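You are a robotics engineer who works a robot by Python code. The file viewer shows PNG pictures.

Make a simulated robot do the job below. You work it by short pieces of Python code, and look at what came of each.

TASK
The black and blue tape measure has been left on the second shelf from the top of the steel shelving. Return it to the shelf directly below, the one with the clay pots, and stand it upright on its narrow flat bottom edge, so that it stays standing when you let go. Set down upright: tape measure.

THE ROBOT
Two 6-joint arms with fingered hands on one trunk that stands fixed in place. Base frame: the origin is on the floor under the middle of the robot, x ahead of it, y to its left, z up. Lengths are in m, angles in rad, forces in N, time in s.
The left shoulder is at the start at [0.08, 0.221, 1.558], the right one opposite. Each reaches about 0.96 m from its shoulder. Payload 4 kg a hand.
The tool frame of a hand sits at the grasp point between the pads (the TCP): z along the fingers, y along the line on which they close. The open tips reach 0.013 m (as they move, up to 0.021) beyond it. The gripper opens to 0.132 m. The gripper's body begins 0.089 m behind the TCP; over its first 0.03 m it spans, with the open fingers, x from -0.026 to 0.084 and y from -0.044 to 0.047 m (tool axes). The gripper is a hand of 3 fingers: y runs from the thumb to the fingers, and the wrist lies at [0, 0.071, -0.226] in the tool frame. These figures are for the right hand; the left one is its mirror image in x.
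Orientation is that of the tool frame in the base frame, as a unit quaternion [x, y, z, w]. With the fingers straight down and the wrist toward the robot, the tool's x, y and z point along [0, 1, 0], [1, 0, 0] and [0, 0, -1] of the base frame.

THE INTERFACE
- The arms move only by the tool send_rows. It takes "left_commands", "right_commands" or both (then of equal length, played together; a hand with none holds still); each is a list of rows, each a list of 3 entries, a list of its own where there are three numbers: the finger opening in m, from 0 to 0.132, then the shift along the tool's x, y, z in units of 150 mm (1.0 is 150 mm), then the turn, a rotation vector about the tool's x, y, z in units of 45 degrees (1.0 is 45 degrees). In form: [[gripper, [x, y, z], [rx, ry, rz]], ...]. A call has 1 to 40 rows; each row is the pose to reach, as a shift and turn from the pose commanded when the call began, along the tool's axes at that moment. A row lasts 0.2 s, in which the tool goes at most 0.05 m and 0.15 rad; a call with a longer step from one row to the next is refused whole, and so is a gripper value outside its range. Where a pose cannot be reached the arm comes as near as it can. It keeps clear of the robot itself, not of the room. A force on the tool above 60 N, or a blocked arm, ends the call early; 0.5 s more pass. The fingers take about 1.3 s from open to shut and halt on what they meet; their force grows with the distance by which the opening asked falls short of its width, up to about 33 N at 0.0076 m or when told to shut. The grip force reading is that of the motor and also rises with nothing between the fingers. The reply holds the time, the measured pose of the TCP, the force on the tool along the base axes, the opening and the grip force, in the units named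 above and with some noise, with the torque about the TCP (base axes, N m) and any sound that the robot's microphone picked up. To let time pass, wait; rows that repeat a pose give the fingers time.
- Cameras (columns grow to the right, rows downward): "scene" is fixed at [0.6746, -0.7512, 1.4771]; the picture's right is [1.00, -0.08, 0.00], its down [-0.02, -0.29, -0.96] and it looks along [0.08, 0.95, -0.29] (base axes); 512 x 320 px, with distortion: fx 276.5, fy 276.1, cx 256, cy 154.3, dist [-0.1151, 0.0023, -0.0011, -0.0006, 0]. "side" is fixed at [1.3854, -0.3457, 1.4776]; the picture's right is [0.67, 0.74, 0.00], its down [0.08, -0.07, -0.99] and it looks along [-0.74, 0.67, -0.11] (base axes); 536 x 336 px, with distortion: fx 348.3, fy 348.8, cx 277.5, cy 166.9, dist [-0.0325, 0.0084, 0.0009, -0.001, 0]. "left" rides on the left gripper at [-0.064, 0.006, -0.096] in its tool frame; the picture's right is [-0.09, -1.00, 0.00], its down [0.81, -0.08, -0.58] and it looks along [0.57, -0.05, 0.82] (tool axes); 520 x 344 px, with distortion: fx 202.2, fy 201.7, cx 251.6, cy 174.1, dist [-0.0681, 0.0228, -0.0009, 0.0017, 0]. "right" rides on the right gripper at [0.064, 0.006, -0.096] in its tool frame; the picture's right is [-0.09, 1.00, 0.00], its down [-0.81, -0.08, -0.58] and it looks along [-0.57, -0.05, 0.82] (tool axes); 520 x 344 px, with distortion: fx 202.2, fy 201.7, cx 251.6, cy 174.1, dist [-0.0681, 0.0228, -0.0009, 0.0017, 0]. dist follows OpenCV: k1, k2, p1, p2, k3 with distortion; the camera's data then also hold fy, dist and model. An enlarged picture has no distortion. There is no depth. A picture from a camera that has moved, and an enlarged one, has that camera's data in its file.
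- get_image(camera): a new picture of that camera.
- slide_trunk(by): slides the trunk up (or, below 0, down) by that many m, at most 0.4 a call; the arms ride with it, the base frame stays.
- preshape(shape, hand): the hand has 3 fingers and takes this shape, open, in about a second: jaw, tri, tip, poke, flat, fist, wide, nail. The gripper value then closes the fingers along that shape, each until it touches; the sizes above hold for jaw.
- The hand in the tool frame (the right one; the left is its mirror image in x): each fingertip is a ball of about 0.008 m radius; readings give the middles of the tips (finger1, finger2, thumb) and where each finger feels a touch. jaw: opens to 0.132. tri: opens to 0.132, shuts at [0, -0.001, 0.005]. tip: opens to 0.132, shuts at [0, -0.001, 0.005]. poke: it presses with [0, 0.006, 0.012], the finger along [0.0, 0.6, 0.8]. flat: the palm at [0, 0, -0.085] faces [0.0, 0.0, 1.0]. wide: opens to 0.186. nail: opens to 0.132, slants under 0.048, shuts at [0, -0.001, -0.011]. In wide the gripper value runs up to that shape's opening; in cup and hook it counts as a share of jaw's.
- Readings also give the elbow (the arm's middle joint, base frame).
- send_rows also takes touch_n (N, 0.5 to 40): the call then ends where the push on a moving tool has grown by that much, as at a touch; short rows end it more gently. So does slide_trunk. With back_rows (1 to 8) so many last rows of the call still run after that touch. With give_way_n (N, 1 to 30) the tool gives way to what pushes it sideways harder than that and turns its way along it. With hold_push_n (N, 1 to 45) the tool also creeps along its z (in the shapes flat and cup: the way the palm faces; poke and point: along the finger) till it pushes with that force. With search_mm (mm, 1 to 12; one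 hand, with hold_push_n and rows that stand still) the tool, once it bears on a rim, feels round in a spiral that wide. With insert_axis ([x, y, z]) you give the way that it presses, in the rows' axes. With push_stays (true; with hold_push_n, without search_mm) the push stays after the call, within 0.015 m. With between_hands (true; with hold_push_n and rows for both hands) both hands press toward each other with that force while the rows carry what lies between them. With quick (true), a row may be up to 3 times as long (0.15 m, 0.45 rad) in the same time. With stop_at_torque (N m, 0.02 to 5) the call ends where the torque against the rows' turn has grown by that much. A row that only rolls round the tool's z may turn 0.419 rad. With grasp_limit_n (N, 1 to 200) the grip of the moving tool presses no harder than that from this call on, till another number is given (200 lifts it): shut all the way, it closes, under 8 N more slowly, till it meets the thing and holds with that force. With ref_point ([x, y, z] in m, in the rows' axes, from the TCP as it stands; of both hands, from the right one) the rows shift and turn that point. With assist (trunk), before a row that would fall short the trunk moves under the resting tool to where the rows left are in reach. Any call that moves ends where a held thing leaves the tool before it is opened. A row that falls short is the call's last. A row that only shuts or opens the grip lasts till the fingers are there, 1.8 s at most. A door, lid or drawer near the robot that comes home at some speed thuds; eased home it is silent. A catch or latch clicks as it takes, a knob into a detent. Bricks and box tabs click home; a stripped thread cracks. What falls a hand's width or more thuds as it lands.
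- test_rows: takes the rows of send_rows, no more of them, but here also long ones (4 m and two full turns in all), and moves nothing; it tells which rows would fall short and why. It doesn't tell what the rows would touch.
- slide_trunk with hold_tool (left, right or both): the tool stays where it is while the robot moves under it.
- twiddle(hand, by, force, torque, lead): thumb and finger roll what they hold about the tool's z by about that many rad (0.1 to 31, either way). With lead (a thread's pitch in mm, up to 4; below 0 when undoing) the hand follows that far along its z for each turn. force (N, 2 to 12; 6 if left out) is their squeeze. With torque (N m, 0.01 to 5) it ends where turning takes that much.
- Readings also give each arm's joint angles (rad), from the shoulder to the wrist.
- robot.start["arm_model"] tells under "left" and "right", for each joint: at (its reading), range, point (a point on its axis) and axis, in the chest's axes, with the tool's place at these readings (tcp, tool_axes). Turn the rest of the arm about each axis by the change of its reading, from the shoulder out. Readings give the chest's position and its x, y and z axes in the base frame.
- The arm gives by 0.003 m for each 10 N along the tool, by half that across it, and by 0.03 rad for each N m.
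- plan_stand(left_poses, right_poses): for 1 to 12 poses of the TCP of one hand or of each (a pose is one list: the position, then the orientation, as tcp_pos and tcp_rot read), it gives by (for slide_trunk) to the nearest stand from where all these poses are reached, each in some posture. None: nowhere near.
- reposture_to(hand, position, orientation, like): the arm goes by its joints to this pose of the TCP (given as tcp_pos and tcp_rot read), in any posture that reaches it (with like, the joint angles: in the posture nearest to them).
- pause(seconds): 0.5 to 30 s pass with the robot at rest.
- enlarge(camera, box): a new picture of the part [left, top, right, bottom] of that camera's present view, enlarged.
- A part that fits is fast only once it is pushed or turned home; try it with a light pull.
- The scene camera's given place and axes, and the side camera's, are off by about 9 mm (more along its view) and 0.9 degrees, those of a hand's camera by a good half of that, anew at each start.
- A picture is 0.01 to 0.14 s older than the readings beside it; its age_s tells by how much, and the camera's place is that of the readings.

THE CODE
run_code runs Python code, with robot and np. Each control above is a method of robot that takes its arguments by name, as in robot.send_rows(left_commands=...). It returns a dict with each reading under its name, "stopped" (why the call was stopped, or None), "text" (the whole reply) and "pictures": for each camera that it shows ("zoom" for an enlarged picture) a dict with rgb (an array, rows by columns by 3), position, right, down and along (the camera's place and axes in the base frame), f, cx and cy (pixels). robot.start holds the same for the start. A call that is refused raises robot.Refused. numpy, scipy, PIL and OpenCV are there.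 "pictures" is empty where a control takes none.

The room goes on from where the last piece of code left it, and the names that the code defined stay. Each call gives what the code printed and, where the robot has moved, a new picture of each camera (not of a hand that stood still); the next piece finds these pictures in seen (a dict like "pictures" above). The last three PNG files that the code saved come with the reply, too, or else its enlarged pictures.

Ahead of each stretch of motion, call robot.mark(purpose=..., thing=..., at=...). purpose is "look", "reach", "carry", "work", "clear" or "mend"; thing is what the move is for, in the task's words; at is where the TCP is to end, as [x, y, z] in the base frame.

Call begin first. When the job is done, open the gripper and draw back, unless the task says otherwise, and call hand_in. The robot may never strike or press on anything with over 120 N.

Request:
begin()

```text
The code runs in /workdir/runs/start0.
time: 0.0
left_tcp_pos: [0.7278, 0.2211, 1.027]
left_tcp_rot: [0.685, 0.686, 0.174, 0.174]
left_ft_force: [0.1, -1.5, 0.2]
left_torque: [-0.01, 0.0, -0.02]
left_width: 0.132
left_grasp_force: 0.0
left_shape: jaw
left_fingertips: [[-0.0122, 0.0735, 0.0046], [0.0123, 0.0743, 0.0046], [-0.0001, -0.0746, 0.0046]]
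left_joint angles: [0.0, 0.641, 0.0, 0.988, 0.0, -1.824, 0.0]
left_elbow: [0.3342, 0.2233, 1.2796]
right_tcp_pos: [0.5999, -0.2206, 0.942]
right_tcp_rot: [0.707, 0.707, 0.0, -0.001]
right_ft_force: [0.0, 0.0, -0.6]
right_torque: [0.0, -0.01, 0.0]
right_width: 0.1319
right_grasp_force: 0.1
right_shape: jaw
right_fingertips: [[0.0125, 0.0744, 0.0051], [-0.0119, 0.0735, 0.0051], [0.0003, -0.0746, 0.0035]]
right_joint angles: [0.0, 0.675, 0.0, 0.653, 0.0, -2.025, 0.0]
right_elbow: [0.3447, -0.2234, 1.2934]
trunk travel left (down, up): [-0.811, 0.029]
chest position: [0.0052, 0.0005, 1.5592]
chest axes: [[1.0, 0.0, -0.0036], [0.0, 1.0, 0.0], [0.0036, 0.0, 1.0]]
at 0 s; pictures: scene, right, left, side
```

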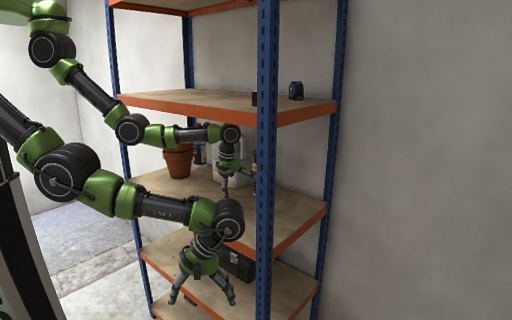

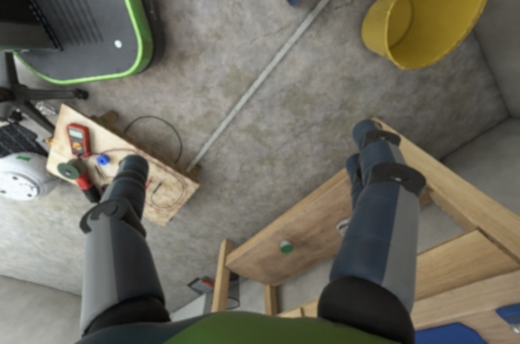

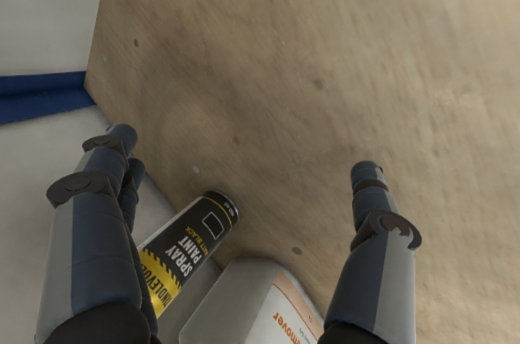

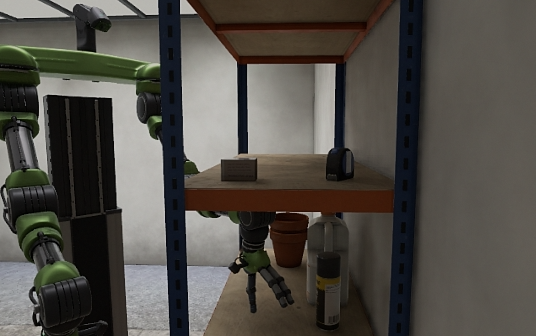

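```python
import json
print(robot.start.keys())
for k,v in robot.start['pictures'].items():
    print(k,{a:(b if a!='rgb' else b.shape) for a,b in v.items()})
print(json.dumps(robot.start['arm_model']))
from PIL import Image
r=robot.enlarge(camera='scene',box=[230,55,350,130])
print(r['text'])
z1=r['pictures']['zoom'];print({a:(b if a!='rgb' else b.shape) for a,b in z1.items()})
r=robot.enlarge(camera='side',box=[295,130,385,190])
z2=r['pictures']['zoom'];print({a:(b if a!='rgb' else b.shape) for a,b in z2.items()})
r=robot.enlarge(camera='scene',box=[100,80,360,300])
z3=r['pictures']['zoom']
```

```text
dict_keys(['stopped', 'text', 'time', 'left_tcp_pos', 'left_tcp_rot', 'left_ft_force', 'left_torque', 'left_width', 'left_grasp_force', 'left_shape', 'left_fingertips', 'left_joint angles', 'left_elbow', 'right_tcp_pos', 'right_tcp_rot', 'right_ft_force', 'right_torque', 'right_width', 'right_grasp_force', 'right_shape', 'right_fingertips', 'right_joint angles', 'right_elbow', 'trunk travel left (down, up)', 'chest position', 'chest axes', 'pictures', 'arm_model'])
scene {'position': array([ 0.6746, -0.7512,  1.4771]), 'right': array([ 0.9965, -0.0837,  0.    ]), 'down': array([-0.0246, -0.2933, -0.9557]), 'along': array([ 0.08  ,  0.9523, -0.2943]), 'f': 276.5, 'cx': 256.0, 'cy': 154.3, 'fy': 276.1, 'dist': array([-0.1151,  0.0023, -0.0011, -0.0006,  0.    ]), 'model': 'radial', 'age_s': 0.114, 'rgb': (320, 512, 3)}
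right {'position': array([ 0.6071, -0.1573,  1.0382]), 'right': array([ 0.9959, -0.0909, -0.0015]), 'down': array([-0.0736, -0.8151,  0.5747]), 'along': array([-0.0534, -0.5721, -0.8184]), 'f': 202.2, 'cx': 251.6, 'cy': 174.1, 'fy': 201.7, 'dist': array([-0.0681,  0.0228, -0.0009,  0.0017,  0.    ]), 'model': 'radial', 'age_s': 0.121, 'rgb': (344, 520, 3)}
left {'position': array([0.6892, 0.1561, 1.113 ]), 'right': array([-0.8738, -0.0939, -0.4771]), 'down': array([-0.343 ,  0.8145,  0.4677]), 'along': array([ 0.3447,  0.5723, -0.7441]), 'f': 202.2, 'cx': 251.6, 'cy': 174.1, 'fy': 201.7, 'dist': array([-0.0681,  0.0228, -0.0009,  0.0017,  0.    ]), 'model': 'radial', 'age_s': 0.115, 'rgb': (344, 520, 3)}
side {'position': array([ 1.3854, -0.3457,  1.4776]), 'right': array([0.669 , 0.7432, 0.    ]), 'down': array([ 0.0785, -0.0707, -0.9944]), 'along': array([-0.7391,  0.6653, -0.1057]), 'f': 348.3, 'cx': 277.5, 'cy': 166.9, 'fy': 348.8, 'dist': array([-0.0325,  0.0084,  0.0009, -0.001 ,  0.    ]), 'model': 'radial', 'age_s': 0.121, 'rgb': (336, 536, 3)}
{"left": {"at": [0.0, 0.64019, 0.0, 0.98838, 0.0, -1.82422, 0.0], "range": [[-1.8675, 1.8675], [-1.15192, 2.16421], [0.0, 0.0], [0.03491, 2.56563], [-2.86234, 2.86234], [-2.00713, 2.00713], [-3.00197, 3.00197]], "point": [[0.074, 0.2208, 0.104], [0.0743, 0.2208, 0.0004], [0.1419, 0.2208, -0.0896], [0.3298, 0.2208, -0.2767], [0.4414, 0.2208, -0.3079], [0.6735, 0.2208, -0.2936], [0.6601, 0.2208, -0.3623]], "axis": [[-0.0036, 0.0, 1.0], [0.0, -1.0, 0.0], [0.0, 0.0, 0.0], [0.0, -1.0, 0.0], [-0.9981, 0.0, -0.0613], [0.0, -1.0, 0.0], [0.1908, 0.0, 0.9816]], "slides": [false, false, false, false, false, false, false], "tcp": [0.721, 0.2208, -0.5252], "tool_axes": [[0.0, 1.0, 0.0], [0.8746, 0.0, 0.4848], [0.4848, 0.0, -0.8746]]},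 "right": {"at": [0.0, 0.67614, 0.0, 0.65206, -0.00017, -2.02388, 0.00017], "range": [[-1.8675, 1.8675], [-1.15192, 2.16421], [0.0, 0.0], [0.03491, 2.56563], [-2.86234, 2.86234], [-2.00713, 2.00713], [-3.00197, 3.00197]], "point": [[0.074, -0.2209, 0.104], [0.0743, -0.2209, 0.0004], [0.1451, -0.2209, -0.0871], [0.3396, -0.2208, -0.2674], [0.4369, -0.2208, -0.3302], [0.6629, -0.2208, -0.3852], [0.6182, -0.2208, -0.4391]], "axis": [[0.0036, 0.0, -1.0], [0.0, -1.0, 0.0], [0.0, 0.0, 0.0], [0.0, -1.0, 0.0], [0.9716, 0.0, -0.2368], [0.0001, -1.0, 0.0001], [-0.6381, -0.0001, -0.7699]], "slides": [false, false, false, false, false, false, false], "tcp": [0.5935, -0.2209, -0.6113], "tool_axes": [[0.0, 1.0, -0.0001], [1.0, 0.0, 0.0061], [0.0061, -0.0001, -1.0]]}}
4.10 times; it has an f, cx and cy of its own
{'position': array([ 0.6746, -0.7512,  1.4771]), 'right': array([ 0.9965, -0.0837,  0.    ]), 'down': array([-0.0246, -0.2933, -0.9557]), 'along': array([ 0.08  ,  0.9523, -0.2943]), 'f': 1134.4, 'cx': 111.3, 'cy': 419.8, 'age_s': 0.114, 'rgb': (320, 512, 3)}
{'position': array([ 1.3854, -0.3457,  1.4776]), 'right': array([0.669 , 0.7432, 0.    ]), 'down': array([ 0.0785, -0.0707, -0.9944]), 'along': array([-0.7391,  0.6653, -0.1057]), 'f': 1919.5, 'cx': -77.7, 'cy': 204.1, 'age_s': 0.121, 'rgb': (332, 536, 3)}
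at 0 s; pictures: 002_zoom.png, 003_zoom.png, 004_zoom.png
```

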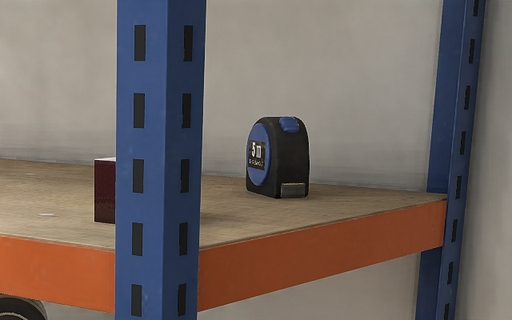

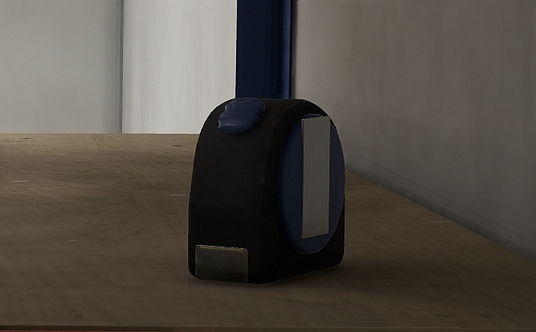

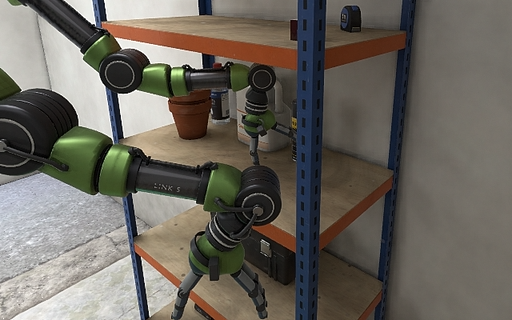

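```python
import cv2
from scipy.spatial.transform import Rotation as Rot
P0=robot.start['pictures']
def ray(c,u,v):
    K=np.array([[c['f'],0,c['cx']],[0,c.get('fy',c['f']),c['cy']],[0,0,1.]])
    d=np.array(c['dist'],float) if 'dist' in c else np.zeros(5)
    p=cv2.undistortPointsIter(np.array([[[u,v]]],float),K,d,None,None,(3,100,1e-10))[0,0]
    r=p[0]*np.array(c['right'])+p[1]*np.array(c['down'])+np.array(c['along'])
    return np.array(c['position']),r/np.linalg.norm(r)
def proj(c,X):
    X=np.atleast_2d(np.array(X,float))-c['position']
    Xc=np.stack([X@c['right'],X@c['down'],X@c['along']],1)
    K=np.array([[c['f'],0,c['cx']],[0,c.get('fy',c['f']),c['cy']],[0,0,1.]])
    d=np.array(c['dist'],float) if 'dist' in c else np.zeros(5)
    return cv2.projectPoints(Xc,np.zeros(3),np.zeros(3),K,d)[0][:,0]
def tri(*obs):
    A=np.zeros((3,3));b=np.zeros(3);rs=[]
    for c,u,v in obs:
        o,r=ray(c,u,v);M=np.eye(3)-np.outer(r,r);A+=M;b+=M@o;rs.append((o,M))
    X=np.linalg.solve(A,b)
    return X.round(4),[round(float(np.linalg.norm(M@(X-o))),4) for o,M in rs]
def atz(c,u,v,z):
    o,r=ray(c,u,v);return (o+r*(z-o[2])/r[2]).round(4)
def big(c,name,s=2.5,box=None):
    im=Image.fromarray(np.asarray(c['rgb']).astype(np.uint8))
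    if box: im=im.crop(box)
    im.resize((int(im.width*s),int(im.height*s)),Image.LANCZOS).save(name)
big(P0['scene'],'a.png');big(P0['side'],'b.png');big(P0['left'],'c.png',2)
```

```text
at 0 s; pictures: a.png, b.png, c.png
```

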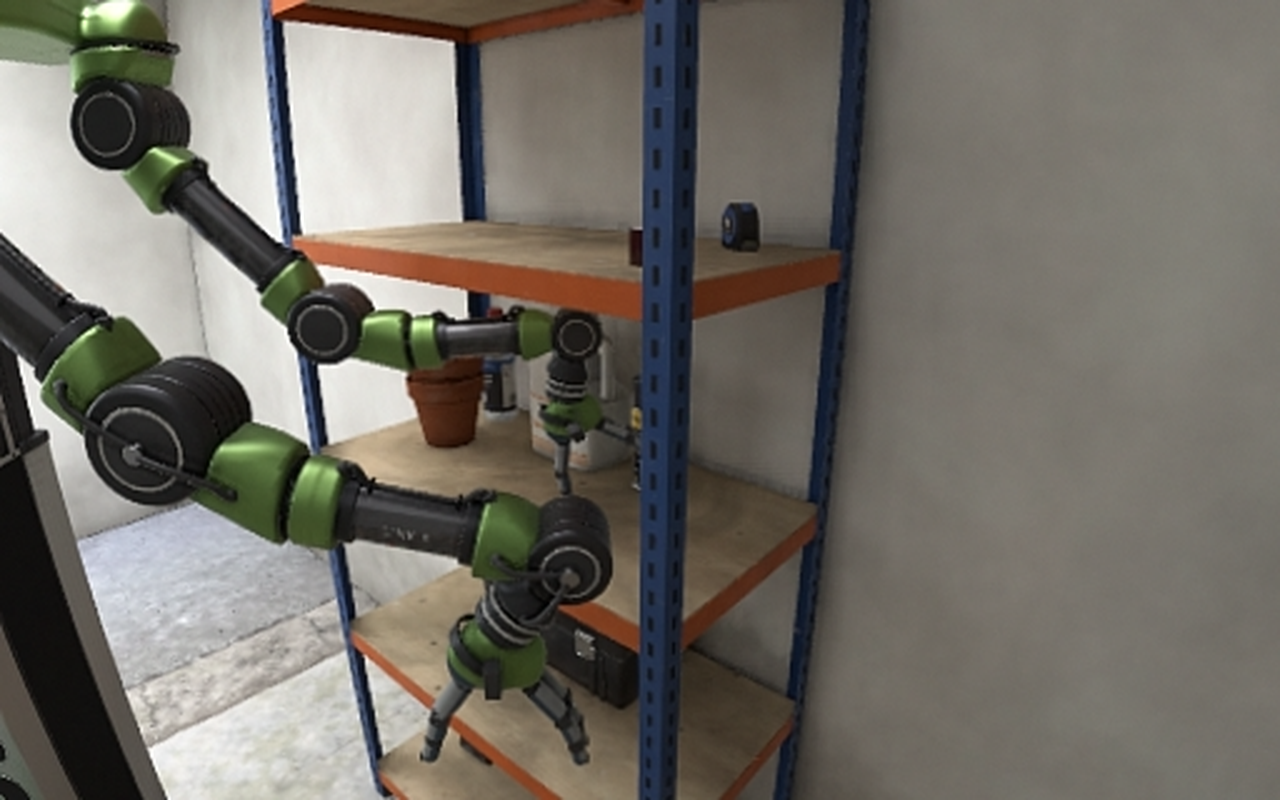

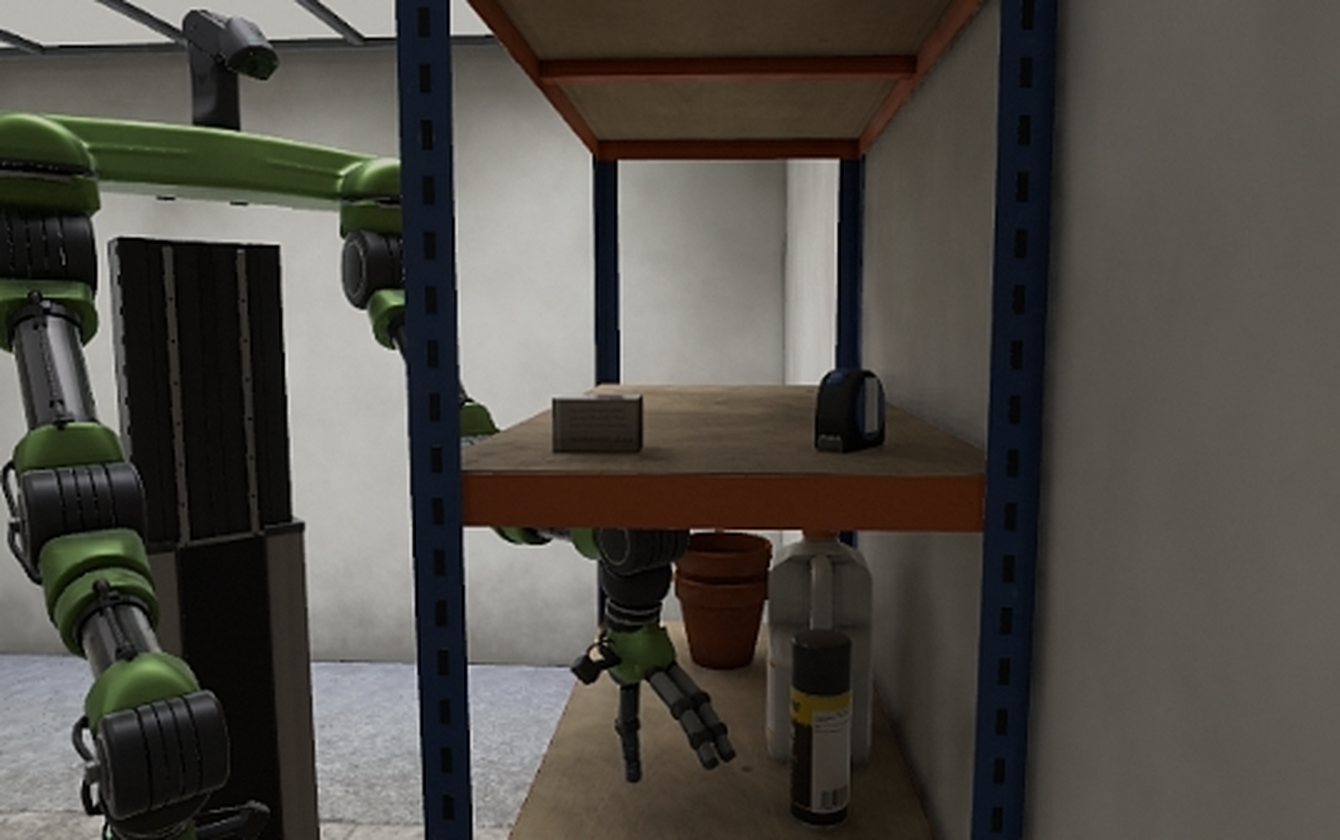

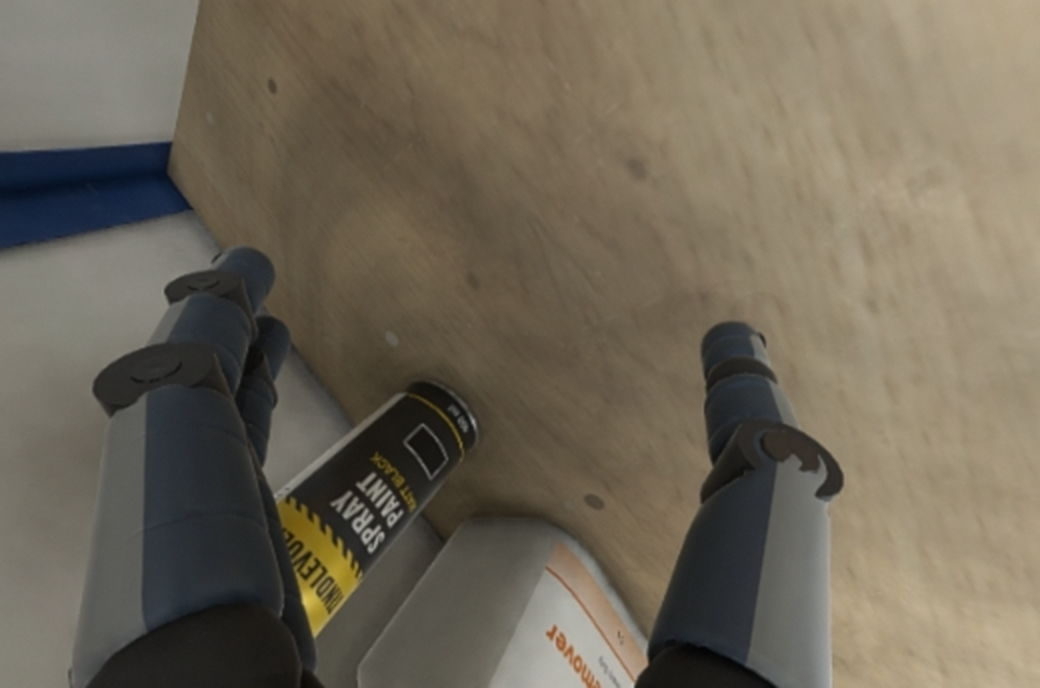

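```python
S=P0['scene'];D=P0['side'];L=P0['left']
def s(u,v): return (S,u/2.5-.3,v/2.5-.3)
def d(u,v): return (D,u/2.5-.3,v/2.5-.3)
print('upper near front',tri(s(693,281),d(462,472)))
print('upper near back',tri(s(840,252),d(985,474)))
print('upper near front bottom',tri(s(693,320),d(463,527)))
print('upper near back bottom',tri(s(840,282),d(983,531)))
print('upper far front',tri(s(293,237),d(597,384)))
print('upper far back',tri(s(475,221),d(850,385)))
print('top far back bottom',tri(s(468,43),d(858,159)))
print('top far front bottom',tri(s(275,20),d(596,159)))
print('lower near back',tri(s(817,505),(L,84,85)))
print('tape hook L bottom',tri((z1,281,197),(z2,196,278)))
print('tape hook R bottom',tri((z1,305,196),(z2,247,282)))
print('tape hook L top',tri((z1,281,184),(z2,196,246)))
print('tape hook R top',tri((z1,305,183),(z2,247,249)))
print('tape button',tri((z1,290,125),(z2,240,117)))
zs=[]
for cam,box in [('scene',[280,72,312,106]),('side',[315,140,365,186]),('side',[200,200,380,336])]:
    zs.append(robot.enlarge(camera=cam,box=box)['pictures']['zoom'])
    print({a:(b if a!='rgb' else b.shape) for a,b in zs[-1].items()})
```

```text
upper near front (array([ 0.7886, -0.0435,  1.3699]), [0.0016, 0.0016])
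upper near back (array([1.0548, 0.2442, 1.3691]), [0.0015, 0.0015])
upper near front bottom (array([ 0.7895, -0.0443,  1.3284]), [0.002, 0.002])
upper near back bottom (array([1.0568, 0.2408, 1.3257]), [0.0006, 0.0006])
upper far front (array([0.146 , 0.5414, 1.3779]), [0.0018, 0.0018])
upper far back (array([0.4305, 0.8831, 1.3764]), [0.0031, 0.0031])
top far back bottom (array([0.4326, 0.8923, 1.7659]), [0.0019, 0.0019])
top far front bottom (array([0.1502, 0.5415, 1.7573]), [0.0014, 0.0014])
lower near back (array([1.0476, 0.235 , 0.9597]), [0.0011, 0.0011])
tape hook L bottom (array([0.905 , 0.2306, 1.3709]), [0.0013, 0.0013])
tape hook R bottom (array([0.9271, 0.2344, 1.3713]), [0.0012, 0.0012])
tape hook L top (array([0.9045, 0.2309, 1.3827]), [0.0005, 0.0005])
tape hook R top (array([0.9265, 0.2347, 1.3832]), [0.0004, 0.0004])
tape button (array([0.9135, 0.2454, 1.4322]), [0.0002, 0.0002])
{'position': array([ 0.6746, -0.7512,  1.4771]), 'right': array([ 0.9965, -0.0837,  0.    ]), 'down': array([-0.0246, -0.2933, -0.9557]), 'along': array([ 0.08  ,  0.9523, -0.2943]), 'f': 2525.7, 'cx': -113.9, 'cy': 763.7, 'age_s': 0.114, 'rgb': (320, 512, 3)}
{'position': array([ 1.3854, -0.3457,  1.4776]), 'right': array([0.669 , 0.7432, 0.    ]), 'down': array([ 0.0785, -0.0707, -0.9944]), 'along': array([-0.7391,  0.6653, -0.1057]), 'f': 2509.8, 'cx': -183.7, 'cy': 194.2, 'age_s': 0.121, 'rgb': (332, 536, 3)}
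{'position': array([ 1.3854, -0.3457,  1.4776]), 'right': array([0.669 , 0.7432, 0.    ]), 'down': array([ 0.0785, -0.0707, -0.9944]), 'along': array([-0.7391,  0.6653, -0.1057]), 'f': 841.7, 'cx': 236.9, 'cy': -80.0, 'age_s': 0.121, 'rgb': (332, 536, 3)}
at 0 s; pictures: 005_zoom.png, 006_zoom.png, 007_zoom.png
```

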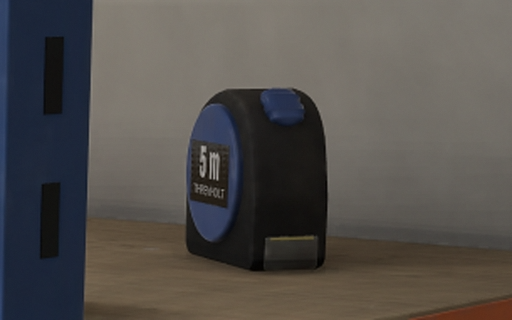

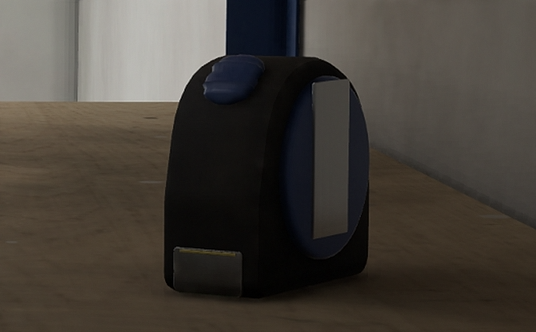

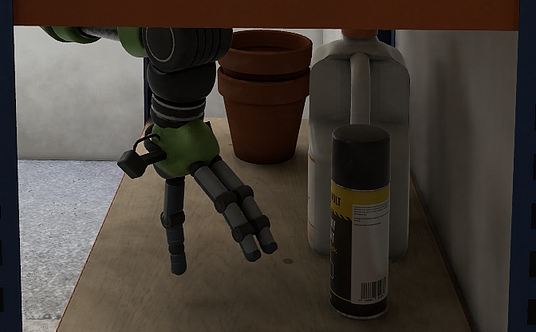

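```python
a,b=zs[0],zs[1]
print('front L',tri((a,253,268),(b,166,286)),'front R',tri((a,323,266),(b,258,297)))
print('hook TL',tri((a,265,237),(b,174,247)),'hook TR',tri((a,317,236),(b,242,252)))
print('hook BL',tri((a,265,270),(b,174,291)),'hook BR',tri((a,317,268),(b,241,297)))
print('button',tri((a,283,108),(b,231,82)))
for z in (1.370,1.371):
    print('back L',atz(a,187,250,z),'back R',atz(b,366,270,z))
# box on the upper shelf
print('box near L bottom',atz(*d(554,452),1.371),'near R',atz(*d(643,452),1.371), 'scene left', atz(z1,95,222,1.371))
print('can base',atz(zs[2],359,312,0.96),atz(L,220,210,0.96))
print('jug',atz(zs[2],310,255,0.96),atz(zs[2],407,258,0.96),atz(L,235,260,0.96),atz(L,280,262,0.96))
print('pot',atz(zs[2],265,158,0.96),atz(*s(450,440),0.96))
print('lower front', atz(*s(330,447),0.96),atz(*s(640,625),0.96),atz(zs[2],57,330,0.96),atz(zs[2],125,175,0.96))
print('knot',tri((zs[2],287,261),(L,297,251)))
za=robot.enlarge(camera='scene',box=[15,20,255,200])['pictures']['zoom']
zb=robot.enlarge(camera='scene',box=[140,190,270,315])['pictures']['zoom']
zc=robot.enlarge(camera='scene',box=[185,115,275,205])['pictures']['zoom']
```

```text
front L (array([0.9009, 0.2317, 1.3712]), [0.0007, 0.0007]) front R (array([0.9303, 0.2383, 1.3708]), [0.001, 0.001])
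hook TL (array([0.9048, 0.2305, 1.3834]), [0.0005, 0.0005]) hook TR (array([0.9265, 0.2353, 1.3833]), [0.0003, 0.0003])
hook BL (array([0.9053, 0.2302, 1.3705]), [0.0008, 0.0008]) hook BR (array([0.927 , 0.2345, 1.3706]), [0.0008, 0.0008])
button (array([0.9131, 0.2455, 1.4318]), [0.0, 0.0])
back L [0.893  0.3228 1.37  ] back R [0.9175 0.3091 1.37  ]
back L [0.8909 0.3127 1.371 ] back R [0.9219 0.303  1.371 ]
box near L bottom [0.7626 0.0547 1.371 ] near R [0.8131 0.1107 1.371 ] scene left [0.7328 0.0838 1.371 ]
can base [0.8344 0.3278 0.96  ] [0.7991 0.3476 0.96  ]
jug [0.7148 0.3786 0.96  ] [0.7988 0.461  0.96  ] [0.7713 0.44   0.96  ] [0.7066 0.3885 0.96  ]
pot [0.4561 0.5508 0.96  ] [0.3952 0.5832 0.96  ]
lower front [0.1561 0.5597 0.96  ] [ 0.7324 -0.0536  0.96  ] [0.6452 0.0683 0.96  ] [0.3625 0.3476 0.96  ]
knot (array([0.6925, 0.3622, 0.9509]), [0.0017, 0.0017])
at 0 s; pictures: 008_zoom.png, 009_zoom.png, 010_zoom.png
```

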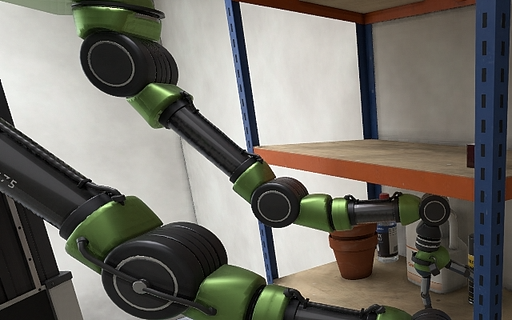

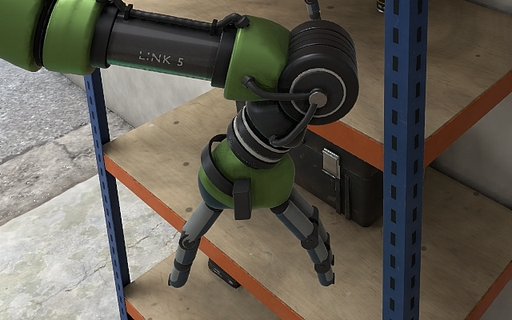

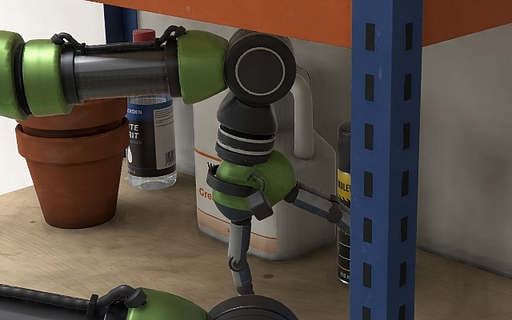

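```python
AM=robot.start['arm_model']
CH=np.array(robot.start['chest position']);CA=np.array(robot.start['chest axes']).T
def fk(q,side='left',dz=0):
    m=AM[side];R=np.eye(3);t=np.zeros(3);Ts=[]
    for i in range(7):
        ax=np.array(m['axis'][i]);p=np.array(m['point'][i])
        if np.linalg.norm(ax)>0:
            Ri=Rot.from_rotvec(ax/np.linalg.norm(ax)*(q[i]-m['at'][i])).as_matrix()
            t=t+R@(p-Ri@p);R=R@Ri
        Ts.append((CA@R,CA@t+CH+[0,0,dz]))
    Rt=np.array(m['tool_axes']).T
    return Ts[-1][0]@np.array(m['tcp'])+Ts[-1][1],Ts[-1][0]@Rt,Ts
q0=np.array(robot.start['left_joint angles']);qr0=np.array(robot.start['right_joint angles'])
print(fk(q0)[:2],fk(qr0,'right')[:2])
from scipy.optimize import least_squares
idx=[0,1,3,4,5,6]
def ik(p,R,qi,dz=0):
    def f(x):
        q=np.zeros(7);q[idx]=x;pp,RR,_=fk(q,dz=dz)
        return np.r_[pp-p,0.2*Rot.from_matrix(RR@R.T).as_rotvec()]
    rg=np.array(AM['left']['range'])[idx]
    r=least_squares(f,np.clip(qi[idx],rg[:,0]+1e-4,rg[:,1]-1e-4),bounds=(rg[:,0],rg[:,1]))
    q=np.zeros(7);q[idx]=r.x;return q,np.linalg.norm(r.fun)
def seg(a,b,r,n,name): return [(np.array(a)+(np.array(b)-np.array(a))*t,r,name) for t in np.linspace(0,1,n)]
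def spheres(q,side='left',dz=0,w=0.132):
    m=AM[side];p,R,Ts=fk(q,side,dz);pt=[np.array(x) for x in m['point']]
    X=lambda i,v:Ts[i][0]@v+Ts[i][1]
    ey=np.array([0,1.,0]);out=[]
    out+=seg(X(1,pt[1]-.035*ey),X(1,pt[1]+.035*ey),.068,3,'shoulder')
    u=(pt[3]-pt[2]);u/=np.linalg.norm(u)
    out+=seg(X(1,pt[2]),X(1,pt[3]+[-.06,0,.015]),.052,7,'upper')
    out+=seg(X(3,pt[3]-.035*ey),X(3,pt[3]+.035*ey),.062,3,'elbow')
    a4=np.array(m['axis'][4]);a4=a4*np.sign(a4@(pt[5]-pt[4]))
    out+=seg(X(3,pt[4]-.04*a4),X(3,pt[4]+.04*a4),.048,3,'fore0')
    out+=seg(X(4,pt[4]+.06*a4),X(4,pt[5]-.04*a4),.043,6,'fore')
    out+=seg(X(5,pt[5]-.03*ey),X(5,pt[5]+.03*ey),.046,3,'wrist')
    out+=seg(X(6,pt[6]),X(6,pt[6]+(pt[6]-pt[5])*.5),.04,2,'flange')
    T=lambda v:p+R@np.array(v);sx=-1 if side=='left' else 1
    out+=seg(T([0,-.012,-.112]),T([0,.012,-.112]),.04,2,'palm')
    out+=[(T([sx*.064,.006,-.1]),.024,'cam')]
    h=w/2+.008
    out+=seg(T([0,-.03,-.09]),T([0,-h,.008]),.011,6,'thumb')
    for x in(-.012,.012): out+=seg(T([x,.03,-.09]),T([x,h,.008]),.011,6,'finger')
    return out
# shelving frame: A along the front edge, N into the depth
F0=np.array([0.146,0.541]);N=np.array([0.678,0.735]);N/=np.linalg.norm(N);A=np.array([N[1],-N[0]])
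def sh(p): p=np.array(p);return np.array([(p[:2]-F0)@A,(p[:2]-F0)@N,p[2]])
def unsh(a,n,z): return np.r_[F0+a*A+n*N,z]
for nm,p in dict(nf=[.7886,-.0435,1.37],nb=[1.0548,.2442,1.37],fb=[.4305,.8831,1.37],lf1=[.7324,-.0536,.96],lf2=[.6452,.0683,.96],lf3=[.3625,.3476,.96],tape=[.91,.268,1.4],b1=[.7626,.0547,1.37],b2=[.8131,.1107,1.37],b3=[.7328,.0838,1.37],can=[.81,.345,.96],jug=[.7148,.3786,.96],jug2=[.7988,.461,.96],pot=[.43,.58,.96],tcp=[.728,.221,1.027]).items(): print(nm,sh(p).round(3))
print('front edge',[sh(atz(*s(u,v),1.372)).round(3) for u,v in [(293,238),(400,252),(500,265),(640,281)]])
print('front edge side',[sh(atz(*d(u,v),1.372)).round(3) for u,v in [(470,457),(550,408)]])
BOX={'upper':([-.03,-.012,1.324],[.875,.45,1.374]),'lower':([-.03,-.012,.91],[.875,.45,.96]),'top':([-.03,-.012,1.74],[.875,.45,1.8]),
 'postNF':([.825,-.018,0],[.88,.035,1.8]),'postFF':([-.04,-.018,0],[.015,.035,1.8]),'postNB':([.825,.40,0],[.88,.46,1.8]),'wall':([-1,.46,0],[2,.6,2]),
 'box':([.73,.055,1.37],[.79,.145,1.42]),'can':([.575,.27,.96],[.66,.355,1.16]),'jug':([.34,.26,.96],[.54,.39,1.26]),'pot':([.08,.13,.96],[.27,.31,1.17])}
def clear(q,dz=0,w=.132,skip=()):
    res=[];sp=spheres(q,dz=dz,w=w)
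    C=np.array([sh(c) for c,_,_ in sp]);rr=np.array([r for _,r,_ in sp])
    for k,(lo,hi) in BOX.items():
        dd=np.linalg.norm(np.maximum(np.maximum(np.array(lo)-C,C-np.array(hi)),0),axis=1)-rr
        for j in range(len(sp)):
            if (sp[j][2],k) not in skip: res.append((round(float(dd[j]),3),sp[j][2],k))
    so=spheres(qr0,'right',dz);Co=np.array([c for c,_,_ in so]);ro=np.array([r for _,r,_ in so])
    for c,r,nm in sp: res.append((round(float((np.linalg.norm(Co-c,axis=1)-ro-r).min()),3),nm,'rightarm'))
    res.sort();o=[];seen_=set()
    for x in res:
        if x[2] not in seen_: o.append(x);seen_.add(x[2])
    return o[:3]
print(clear(q0))
def overlay(c,name,sps,s=2.5):
    im=cv2.resize(np.asarray(c['rgb']).astype(np.uint8),None,fx=s,fy=s,interpolation=cv2.INTER_CUBIC)
    for p,r,_ in sps:
        uv=(proj(c,p)[0]+.5)*s;dd=(p-c['position'])@c['along']
        cv2.circle(im,(int(uv[0]),int(uv[1])),int(r/dd*c['f']*s),(255,255,0),1)
    for k,(lo,hi) in BOX.items():
        if k=='wall':continue
        for ax in range(3):
            o=[i for i in range(3) if i!=ax]
            for i in(lo,hi):
                for j in(lo,hi):
                    pts=[]
                    for t in np.linspace(max(lo[ax],.6) if ax==2 else lo[ax],hi[ax],12):
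                        v=np.zeros(3);v[ax]=t;v[o[0]]=i[o[0]];v[o[1]]=j[o[1]];pts.append(unsh(*v))
                    cv2.polylines(im,[((proj(c,pts)+.5)*s).astype(np.int32)],False,(0,255,255),1)
    Image.fromarray(im).save(name)
overlay(S,'a.png',spheres(q0)+spheres(qr0,'right'));overlay(D,'b.png',spheres(q0)+spheres(qr0,'right'))
```

```text
(array([0.7246928 , 0.2213    , 1.03178879]), array([[ 0.        ,  0.87603202,  0.48222096],
       [ 1.        ,  0.        ,  0.        ],
       [ 0.        ,  0.48222096, -0.87603202]])) (array([ 0.59587091, -0.22034445,  0.94549052]), array([[-8.98524435e-05,  1.00002438e+00,  1.17996189e-03],
       [ 9.99999986e-01,  8.90381283e-05,  1.74133152e-04],
       [ 1.74025141e-04,  1.17997740e-03, -1.00002438e+00]]))
nf [0.869 0.006 1.37 ]
nb [0.869 0.398 1.37 ]
fb [-0.023  0.444  1.37 ]
lf1 [ 0.834 -0.039  0.96 ]
lf2 [ 0.687 -0.009  0.96 ]
lf3 [0.29  0.005 0.96 ]
tape [0.747 0.317 1.4  ]
b1 [0.783 0.061 1.37 ]
b2 [0.782 0.136 1.37 ]
b3 [0.741 0.062 1.37 ]
can [0.621 0.306 0.96 ]
jug [0.528 0.266 0.96 ]
jug2 [0.534 0.384 0.96 ]
pot [0.182 0.221 0.96 ]
tcp [0.645 0.159 1.027]
front edge [array([-0.076,  0.035,  1.372]), array([ 0.36 , -0.007,  1.372]), array([ 0.607, -0.028,  1.372]), array([ 0.827, -0.031,  1.372])]
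front edge side [array([ 8.190e-01, -1.000e-03,  1.372e+00]), array([ 0.399, -0.011,  1.372])]
[(0.014, 'wrist', 'upper'), (0.018, 'thumb', 'lower'), (0.051, 'finger', 'can')]
at 0 s; pictures: a.png, b.png
```

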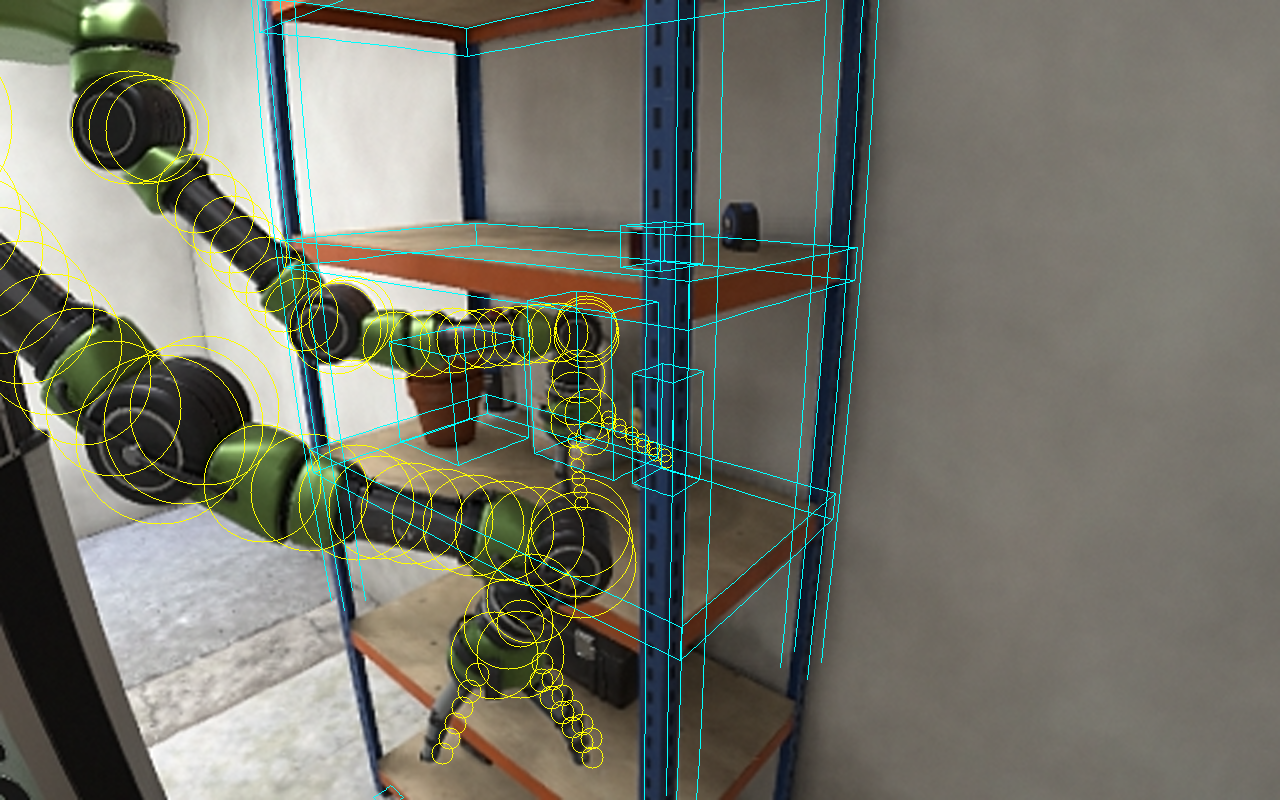

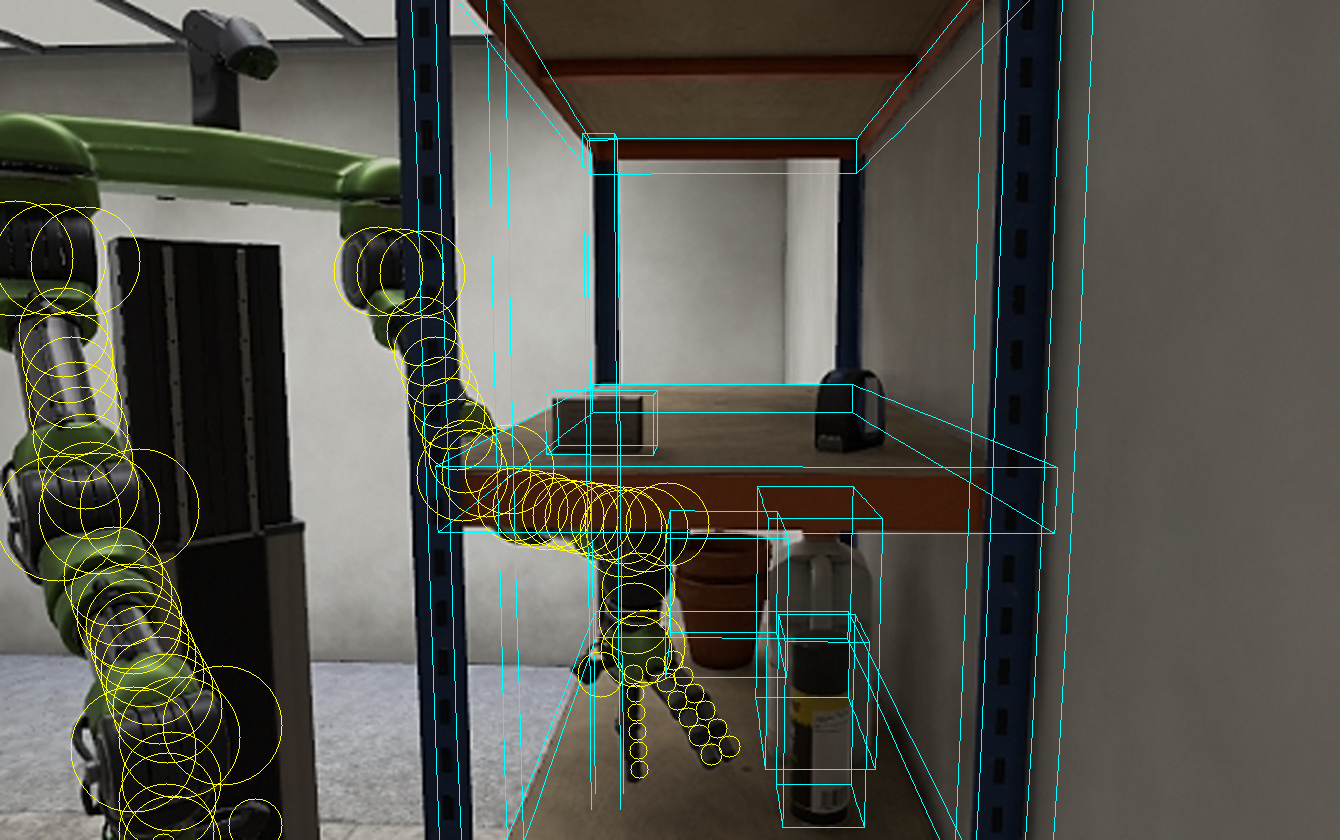

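```python
c1=robot.enlarge(camera='scene',box=[160,255,250,315])['pictures']['zoom']
c2=robot.enlarge(camera='side',box=[220,255,310,320])['pictures']['zoom']
c3=robot.enlarge(camera='scene',box=[200,118,290,205])['pictures']['zoom']
st=robot.start
def tips(st,side):
    R=Rot.from_quat(st[side+'_tcp_rot']).as_matrix();return np.array(st[side+'_tcp_pos'])+np.array(st[side+'_fingertips'])@R.T
print(proj(c1,tips(st,'right')));print(proj(c2,tips(st,'left')));print(proj(c3,tips(st,'left')));print(proj(L,tips(st,'left')));print(proj(P0['right'],tips(st,'right')))
print(c1['f'],c2['f'],c3['f'])
```

```text
[[420.03080708 201.86042901]
 [419.18166655 240.26644913]
 [126.25974992 237.80188862]]
[[366.49564981 241.72563479]
 [403.84337723 225.02494749]
 [218.93608862 270.39813951]]
[[334.2429766  244.76256572]
 [332.12007334 235.22146393]
 [210.2379033  305.86833769]]
[[122.35489934 139.78961632]
 [131.70339745 175.84240373]
 [374.25187792 178.11539263]]
[[382.12276736 134.44783516]
 [369.92609573 171.00547155]
 [129.48257986 174.24228294]]
1285.0 1763.0 1007.8
at 0 s; pictures: 011_zoom.png, 012_zoom.png, 013_zoom.png
```

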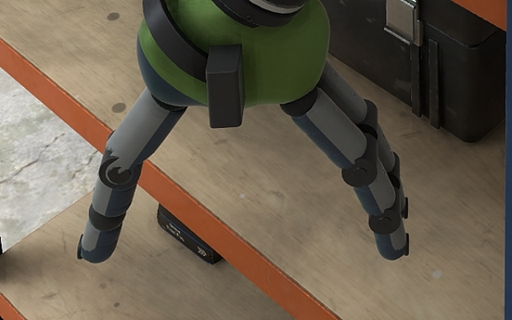

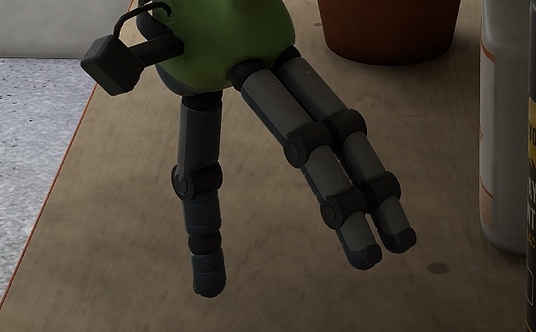

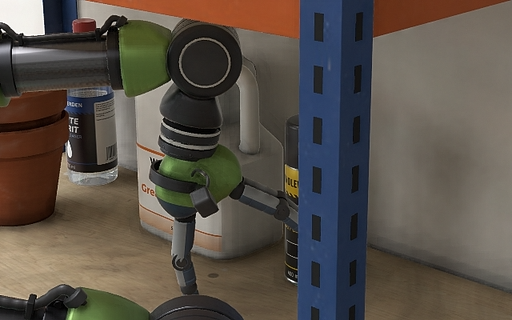

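```python
def corr(c,x):
    c=dict(c);R=Rot.from_rotvec(x[:3]).as_matrix()
    for k in('right','down','along'): c[k]=R@np.array(c[k])
    c['position']=np.array(c['position'])+x[3:6];return c
def jp(q,side,i,off=0,dz=0):
    Ts=fk(q,side,dz)[2];return Ts[i][0]@(np.array(AM[side]['point'][i])+[0,off,0])+Ts[i][1]
tl,tr=tips(st,'left'),tips(st,'right')
sag_l=np.array(st['left_tcp_pos'])-fk(q0)[0];sag_r=np.array(st['right_tcp_pos'])-fk(qr0,'right')[0]
known=[('S',(c1,392,245),tr[1],.0015),('S',(c1,97,246),tr[2],.0015),('D',(c2,364,252),tl[0],.0015),('D',(c2,399,237),tl[1],.0015),('D',(c2,209,280),tl[2],.0015),
 ('S',(c3,204,62),jp(q0,'left',5,-.043)+sag_l*.7,.003),('S',(za,272,207),jp(q0,'left',3,-.055)+sag_l*.3,.004),('S',(za,108,63),jp(q0,'left',1,-.065),.005),
 ('S',(zb,318,98),jp(qr0,'right',5,-.055)+sag_r*.7,.004),('S',s(136,455),jp(qr0,'right',3,-.068)+sag_r*.3,.005)]
a,b=zs[0],zs[1]
shared={'hookTL':([('S',(a,265,237)),('D',(b,174,247))],.0006),'hookTR':([('S',(a,317,236)),('D',(b,242,252))],.0006),'hookBL':([('S',(a,265,270)),('D',(b,174,291))],.0006),'hookBR':([('S',(a,317,268)),('D',(b,241,297))],.0006),
'ufront':([('S',s(693,281)),('D',d(462,472))],.003),'uback':([('S',s(840,252)),('D',d(985,474))],.003),'ufrontb':([('S',s(693,320)),('D',d(463,527))],.003),'ubackb':([('S',s(840,282)),('D',d(983,531))],.003),
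'ufarfront':([('S',s(293,237)),('D',d(597,384))],.004),'topfarback':([('S',s(468,43)),('D',d(858,159))],.005),'topfarfront':([('S',s(275,20)),('D',d(596,159))],.004),
'knot':([('D',(c2,438,268)),('L',(L,297,251))],.0015),'lowback':([('S',s(817,505)),('L',(L,84,85))],.005)}
def bundle(known,shared,extra=None):
    names=list(shared);X0=np.concatenate([tri(*[o for _,o in shared[n][0]])[0] for n in names])
    def lc(c,x):   # hand camera correction is given in the camera's own axes
        M=np.stack([c['right'],c['down'],c['along']],1);return corr(c,np.r_[M@x[:3],M@x[3:6]])
    def cam(k,c,x): return corr(c,x[0:6]) if k=='S' else corr(c,x[6:12]) if k=='D' else lc(c,x[12:18])
    def e(k,o,X,x):
        c=cam(k,o[0],x);dd=(X-c['position'])@c['along'];return (proj(c,X)[0]-o[1:])*dd/c['f']
    def f(x):
        r=[x[0:3]/.011,x[3:6]/.007,x[6:9]/.011,x[9:12]/.007,x[12:15]/.006,x[15:18]/.0035]
        for k,o,X,sg in known: r.append(e(k,o,X,x)/sg)
        Pn={n:x[18+3*i:21+3*i] for i,n in enumerate(names)}
        for n in names:
            for k,o in shared[n][0]: r.append(e(k,o,Pn[n],x)/shared[n][1])
        r.append([(Pn[n][2]-Pn['hookBL'][2])/.002 for n in('ufront','uback','ufarfront')])
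        if extra: r.append(extra(Pn))
        return np.concatenate(r)
    r=least_squares(f,np.r_[np.zeros(18),X0],x_scale=.01)
    print('cost',r.cost,len(r.fun),r.x[:18].round(4).reshape(3,6))
    Pn={n:r.x[18+3*i:21+3*i] for i,n in enumerate(names)}
    for n in names: print(n,Pn[n].round(4),sh(Pn[n]).round(3))
    return r.x,Pn,lambda k,c:cam(k,c,r.x)
xb,Pn,CC=bundle(known,shared)
zU=Pn['hookBL'][2]
print('backL',atz(CC('S',a),187,250,zU),'backR',atz(CC('D',b),366,270,zU))
Sc,Dc=CC('S',S),CC('D',D)
def s2(u,v): return (Sc,u/2.5-.3,v/2.5-.3)
def d2(u,v): return (Dc,u/2.5-.3,v/2.5-.3)
print('front edge',[sh(atz(*s2(u,v),zU)).round(3) for u,v in [(293,238),(400,252),(500,265),(640,281)]])
print('front edge side',[sh(atz(*d2(u,v),zU)).round(3) for u,v in [(470,457),(550,408)]])
zL=Pn['knot'][2]
print('lower front',[sh(p).round(3) for p in (atz(*s2(330,447),zL),atz(*s2(640,625),zL),atz(CC('D',zs[2]),57,330,zL),atz(CC('D',zs[2]),125,175,zL))])
print('post outer corner',sh(tri(s2(672,281),d2(405,472))[0]))
```

```text
cost 8.420374924619933 93 [[ 0.0006 -0.0079 -0.0084  0.0047  0.0012  0.0002]
 [ 0.0014 -0.0031 -0.0054 -0.0083  0.0034  0.0025]
 [-0.0012 -0.0017 -0.001  -0.0016  0.0017 -0.0008]]
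hookTL [0.9154 0.2179 1.3877] [0.785 0.284 1.388]
hookTR [0.9368 0.2219 1.3878] [0.798 0.302 1.388]
hookBL [0.916  0.2175 1.3751] [0.785 0.284 1.375]
hookBR [0.9374 0.2212 1.3754] [0.799 0.302 1.375]
ufront [ 0.7997 -0.046   1.3741] [0.878 0.012 1.374]
uback [1.0626 0.227  1.375 ] [0.887 0.391 1.375]
ufrontb [ 0.8005 -0.0465  1.3322] [0.879 0.012 1.332]
ubackb [1.0647 0.2236 1.3328] [0.89  0.39  1.333]
ufarfront [0.1668 0.5349 1.376 ] [0.019 0.01  1.376]
topfarback [0.4521 0.8716 1.7607] [1.000e-03 4.510e-01 1.761e+00]
topfarfront [0.1687 0.5346 1.7519] [0.021 0.011 1.752]
knot [0.6933 0.3669 0.9531] [0.52  0.243 0.953]
lowback [1.0675 0.242  0.9565] [0.88  0.405 0.957]
backL [0.9021 0.2967 1.3751] backR [0.9267 0.296  1.3751]
front edge [array([0.012, 0.014, 1.375]), array([ 0.405, -0.019,  1.375]), array([ 0.635, -0.035,  1.375]), array([ 0.844, -0.033,  1.375])]
front edge side [array([0.823, 0.003, 1.375]), array([ 0.418, -0.003,  1.375])]
lower front [array([-0.004,  0.043,  0.953]), array([ 0.838, -0.02 ,  0.953]), array([ 0.667, -0.009,  0.953]), array([0.265, 0.007, 0.953])]
post outer corner [ 0.88039216 -0.02893332  1.3754    ]
at 0 s; pictures: none, as the robot has not moved
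```

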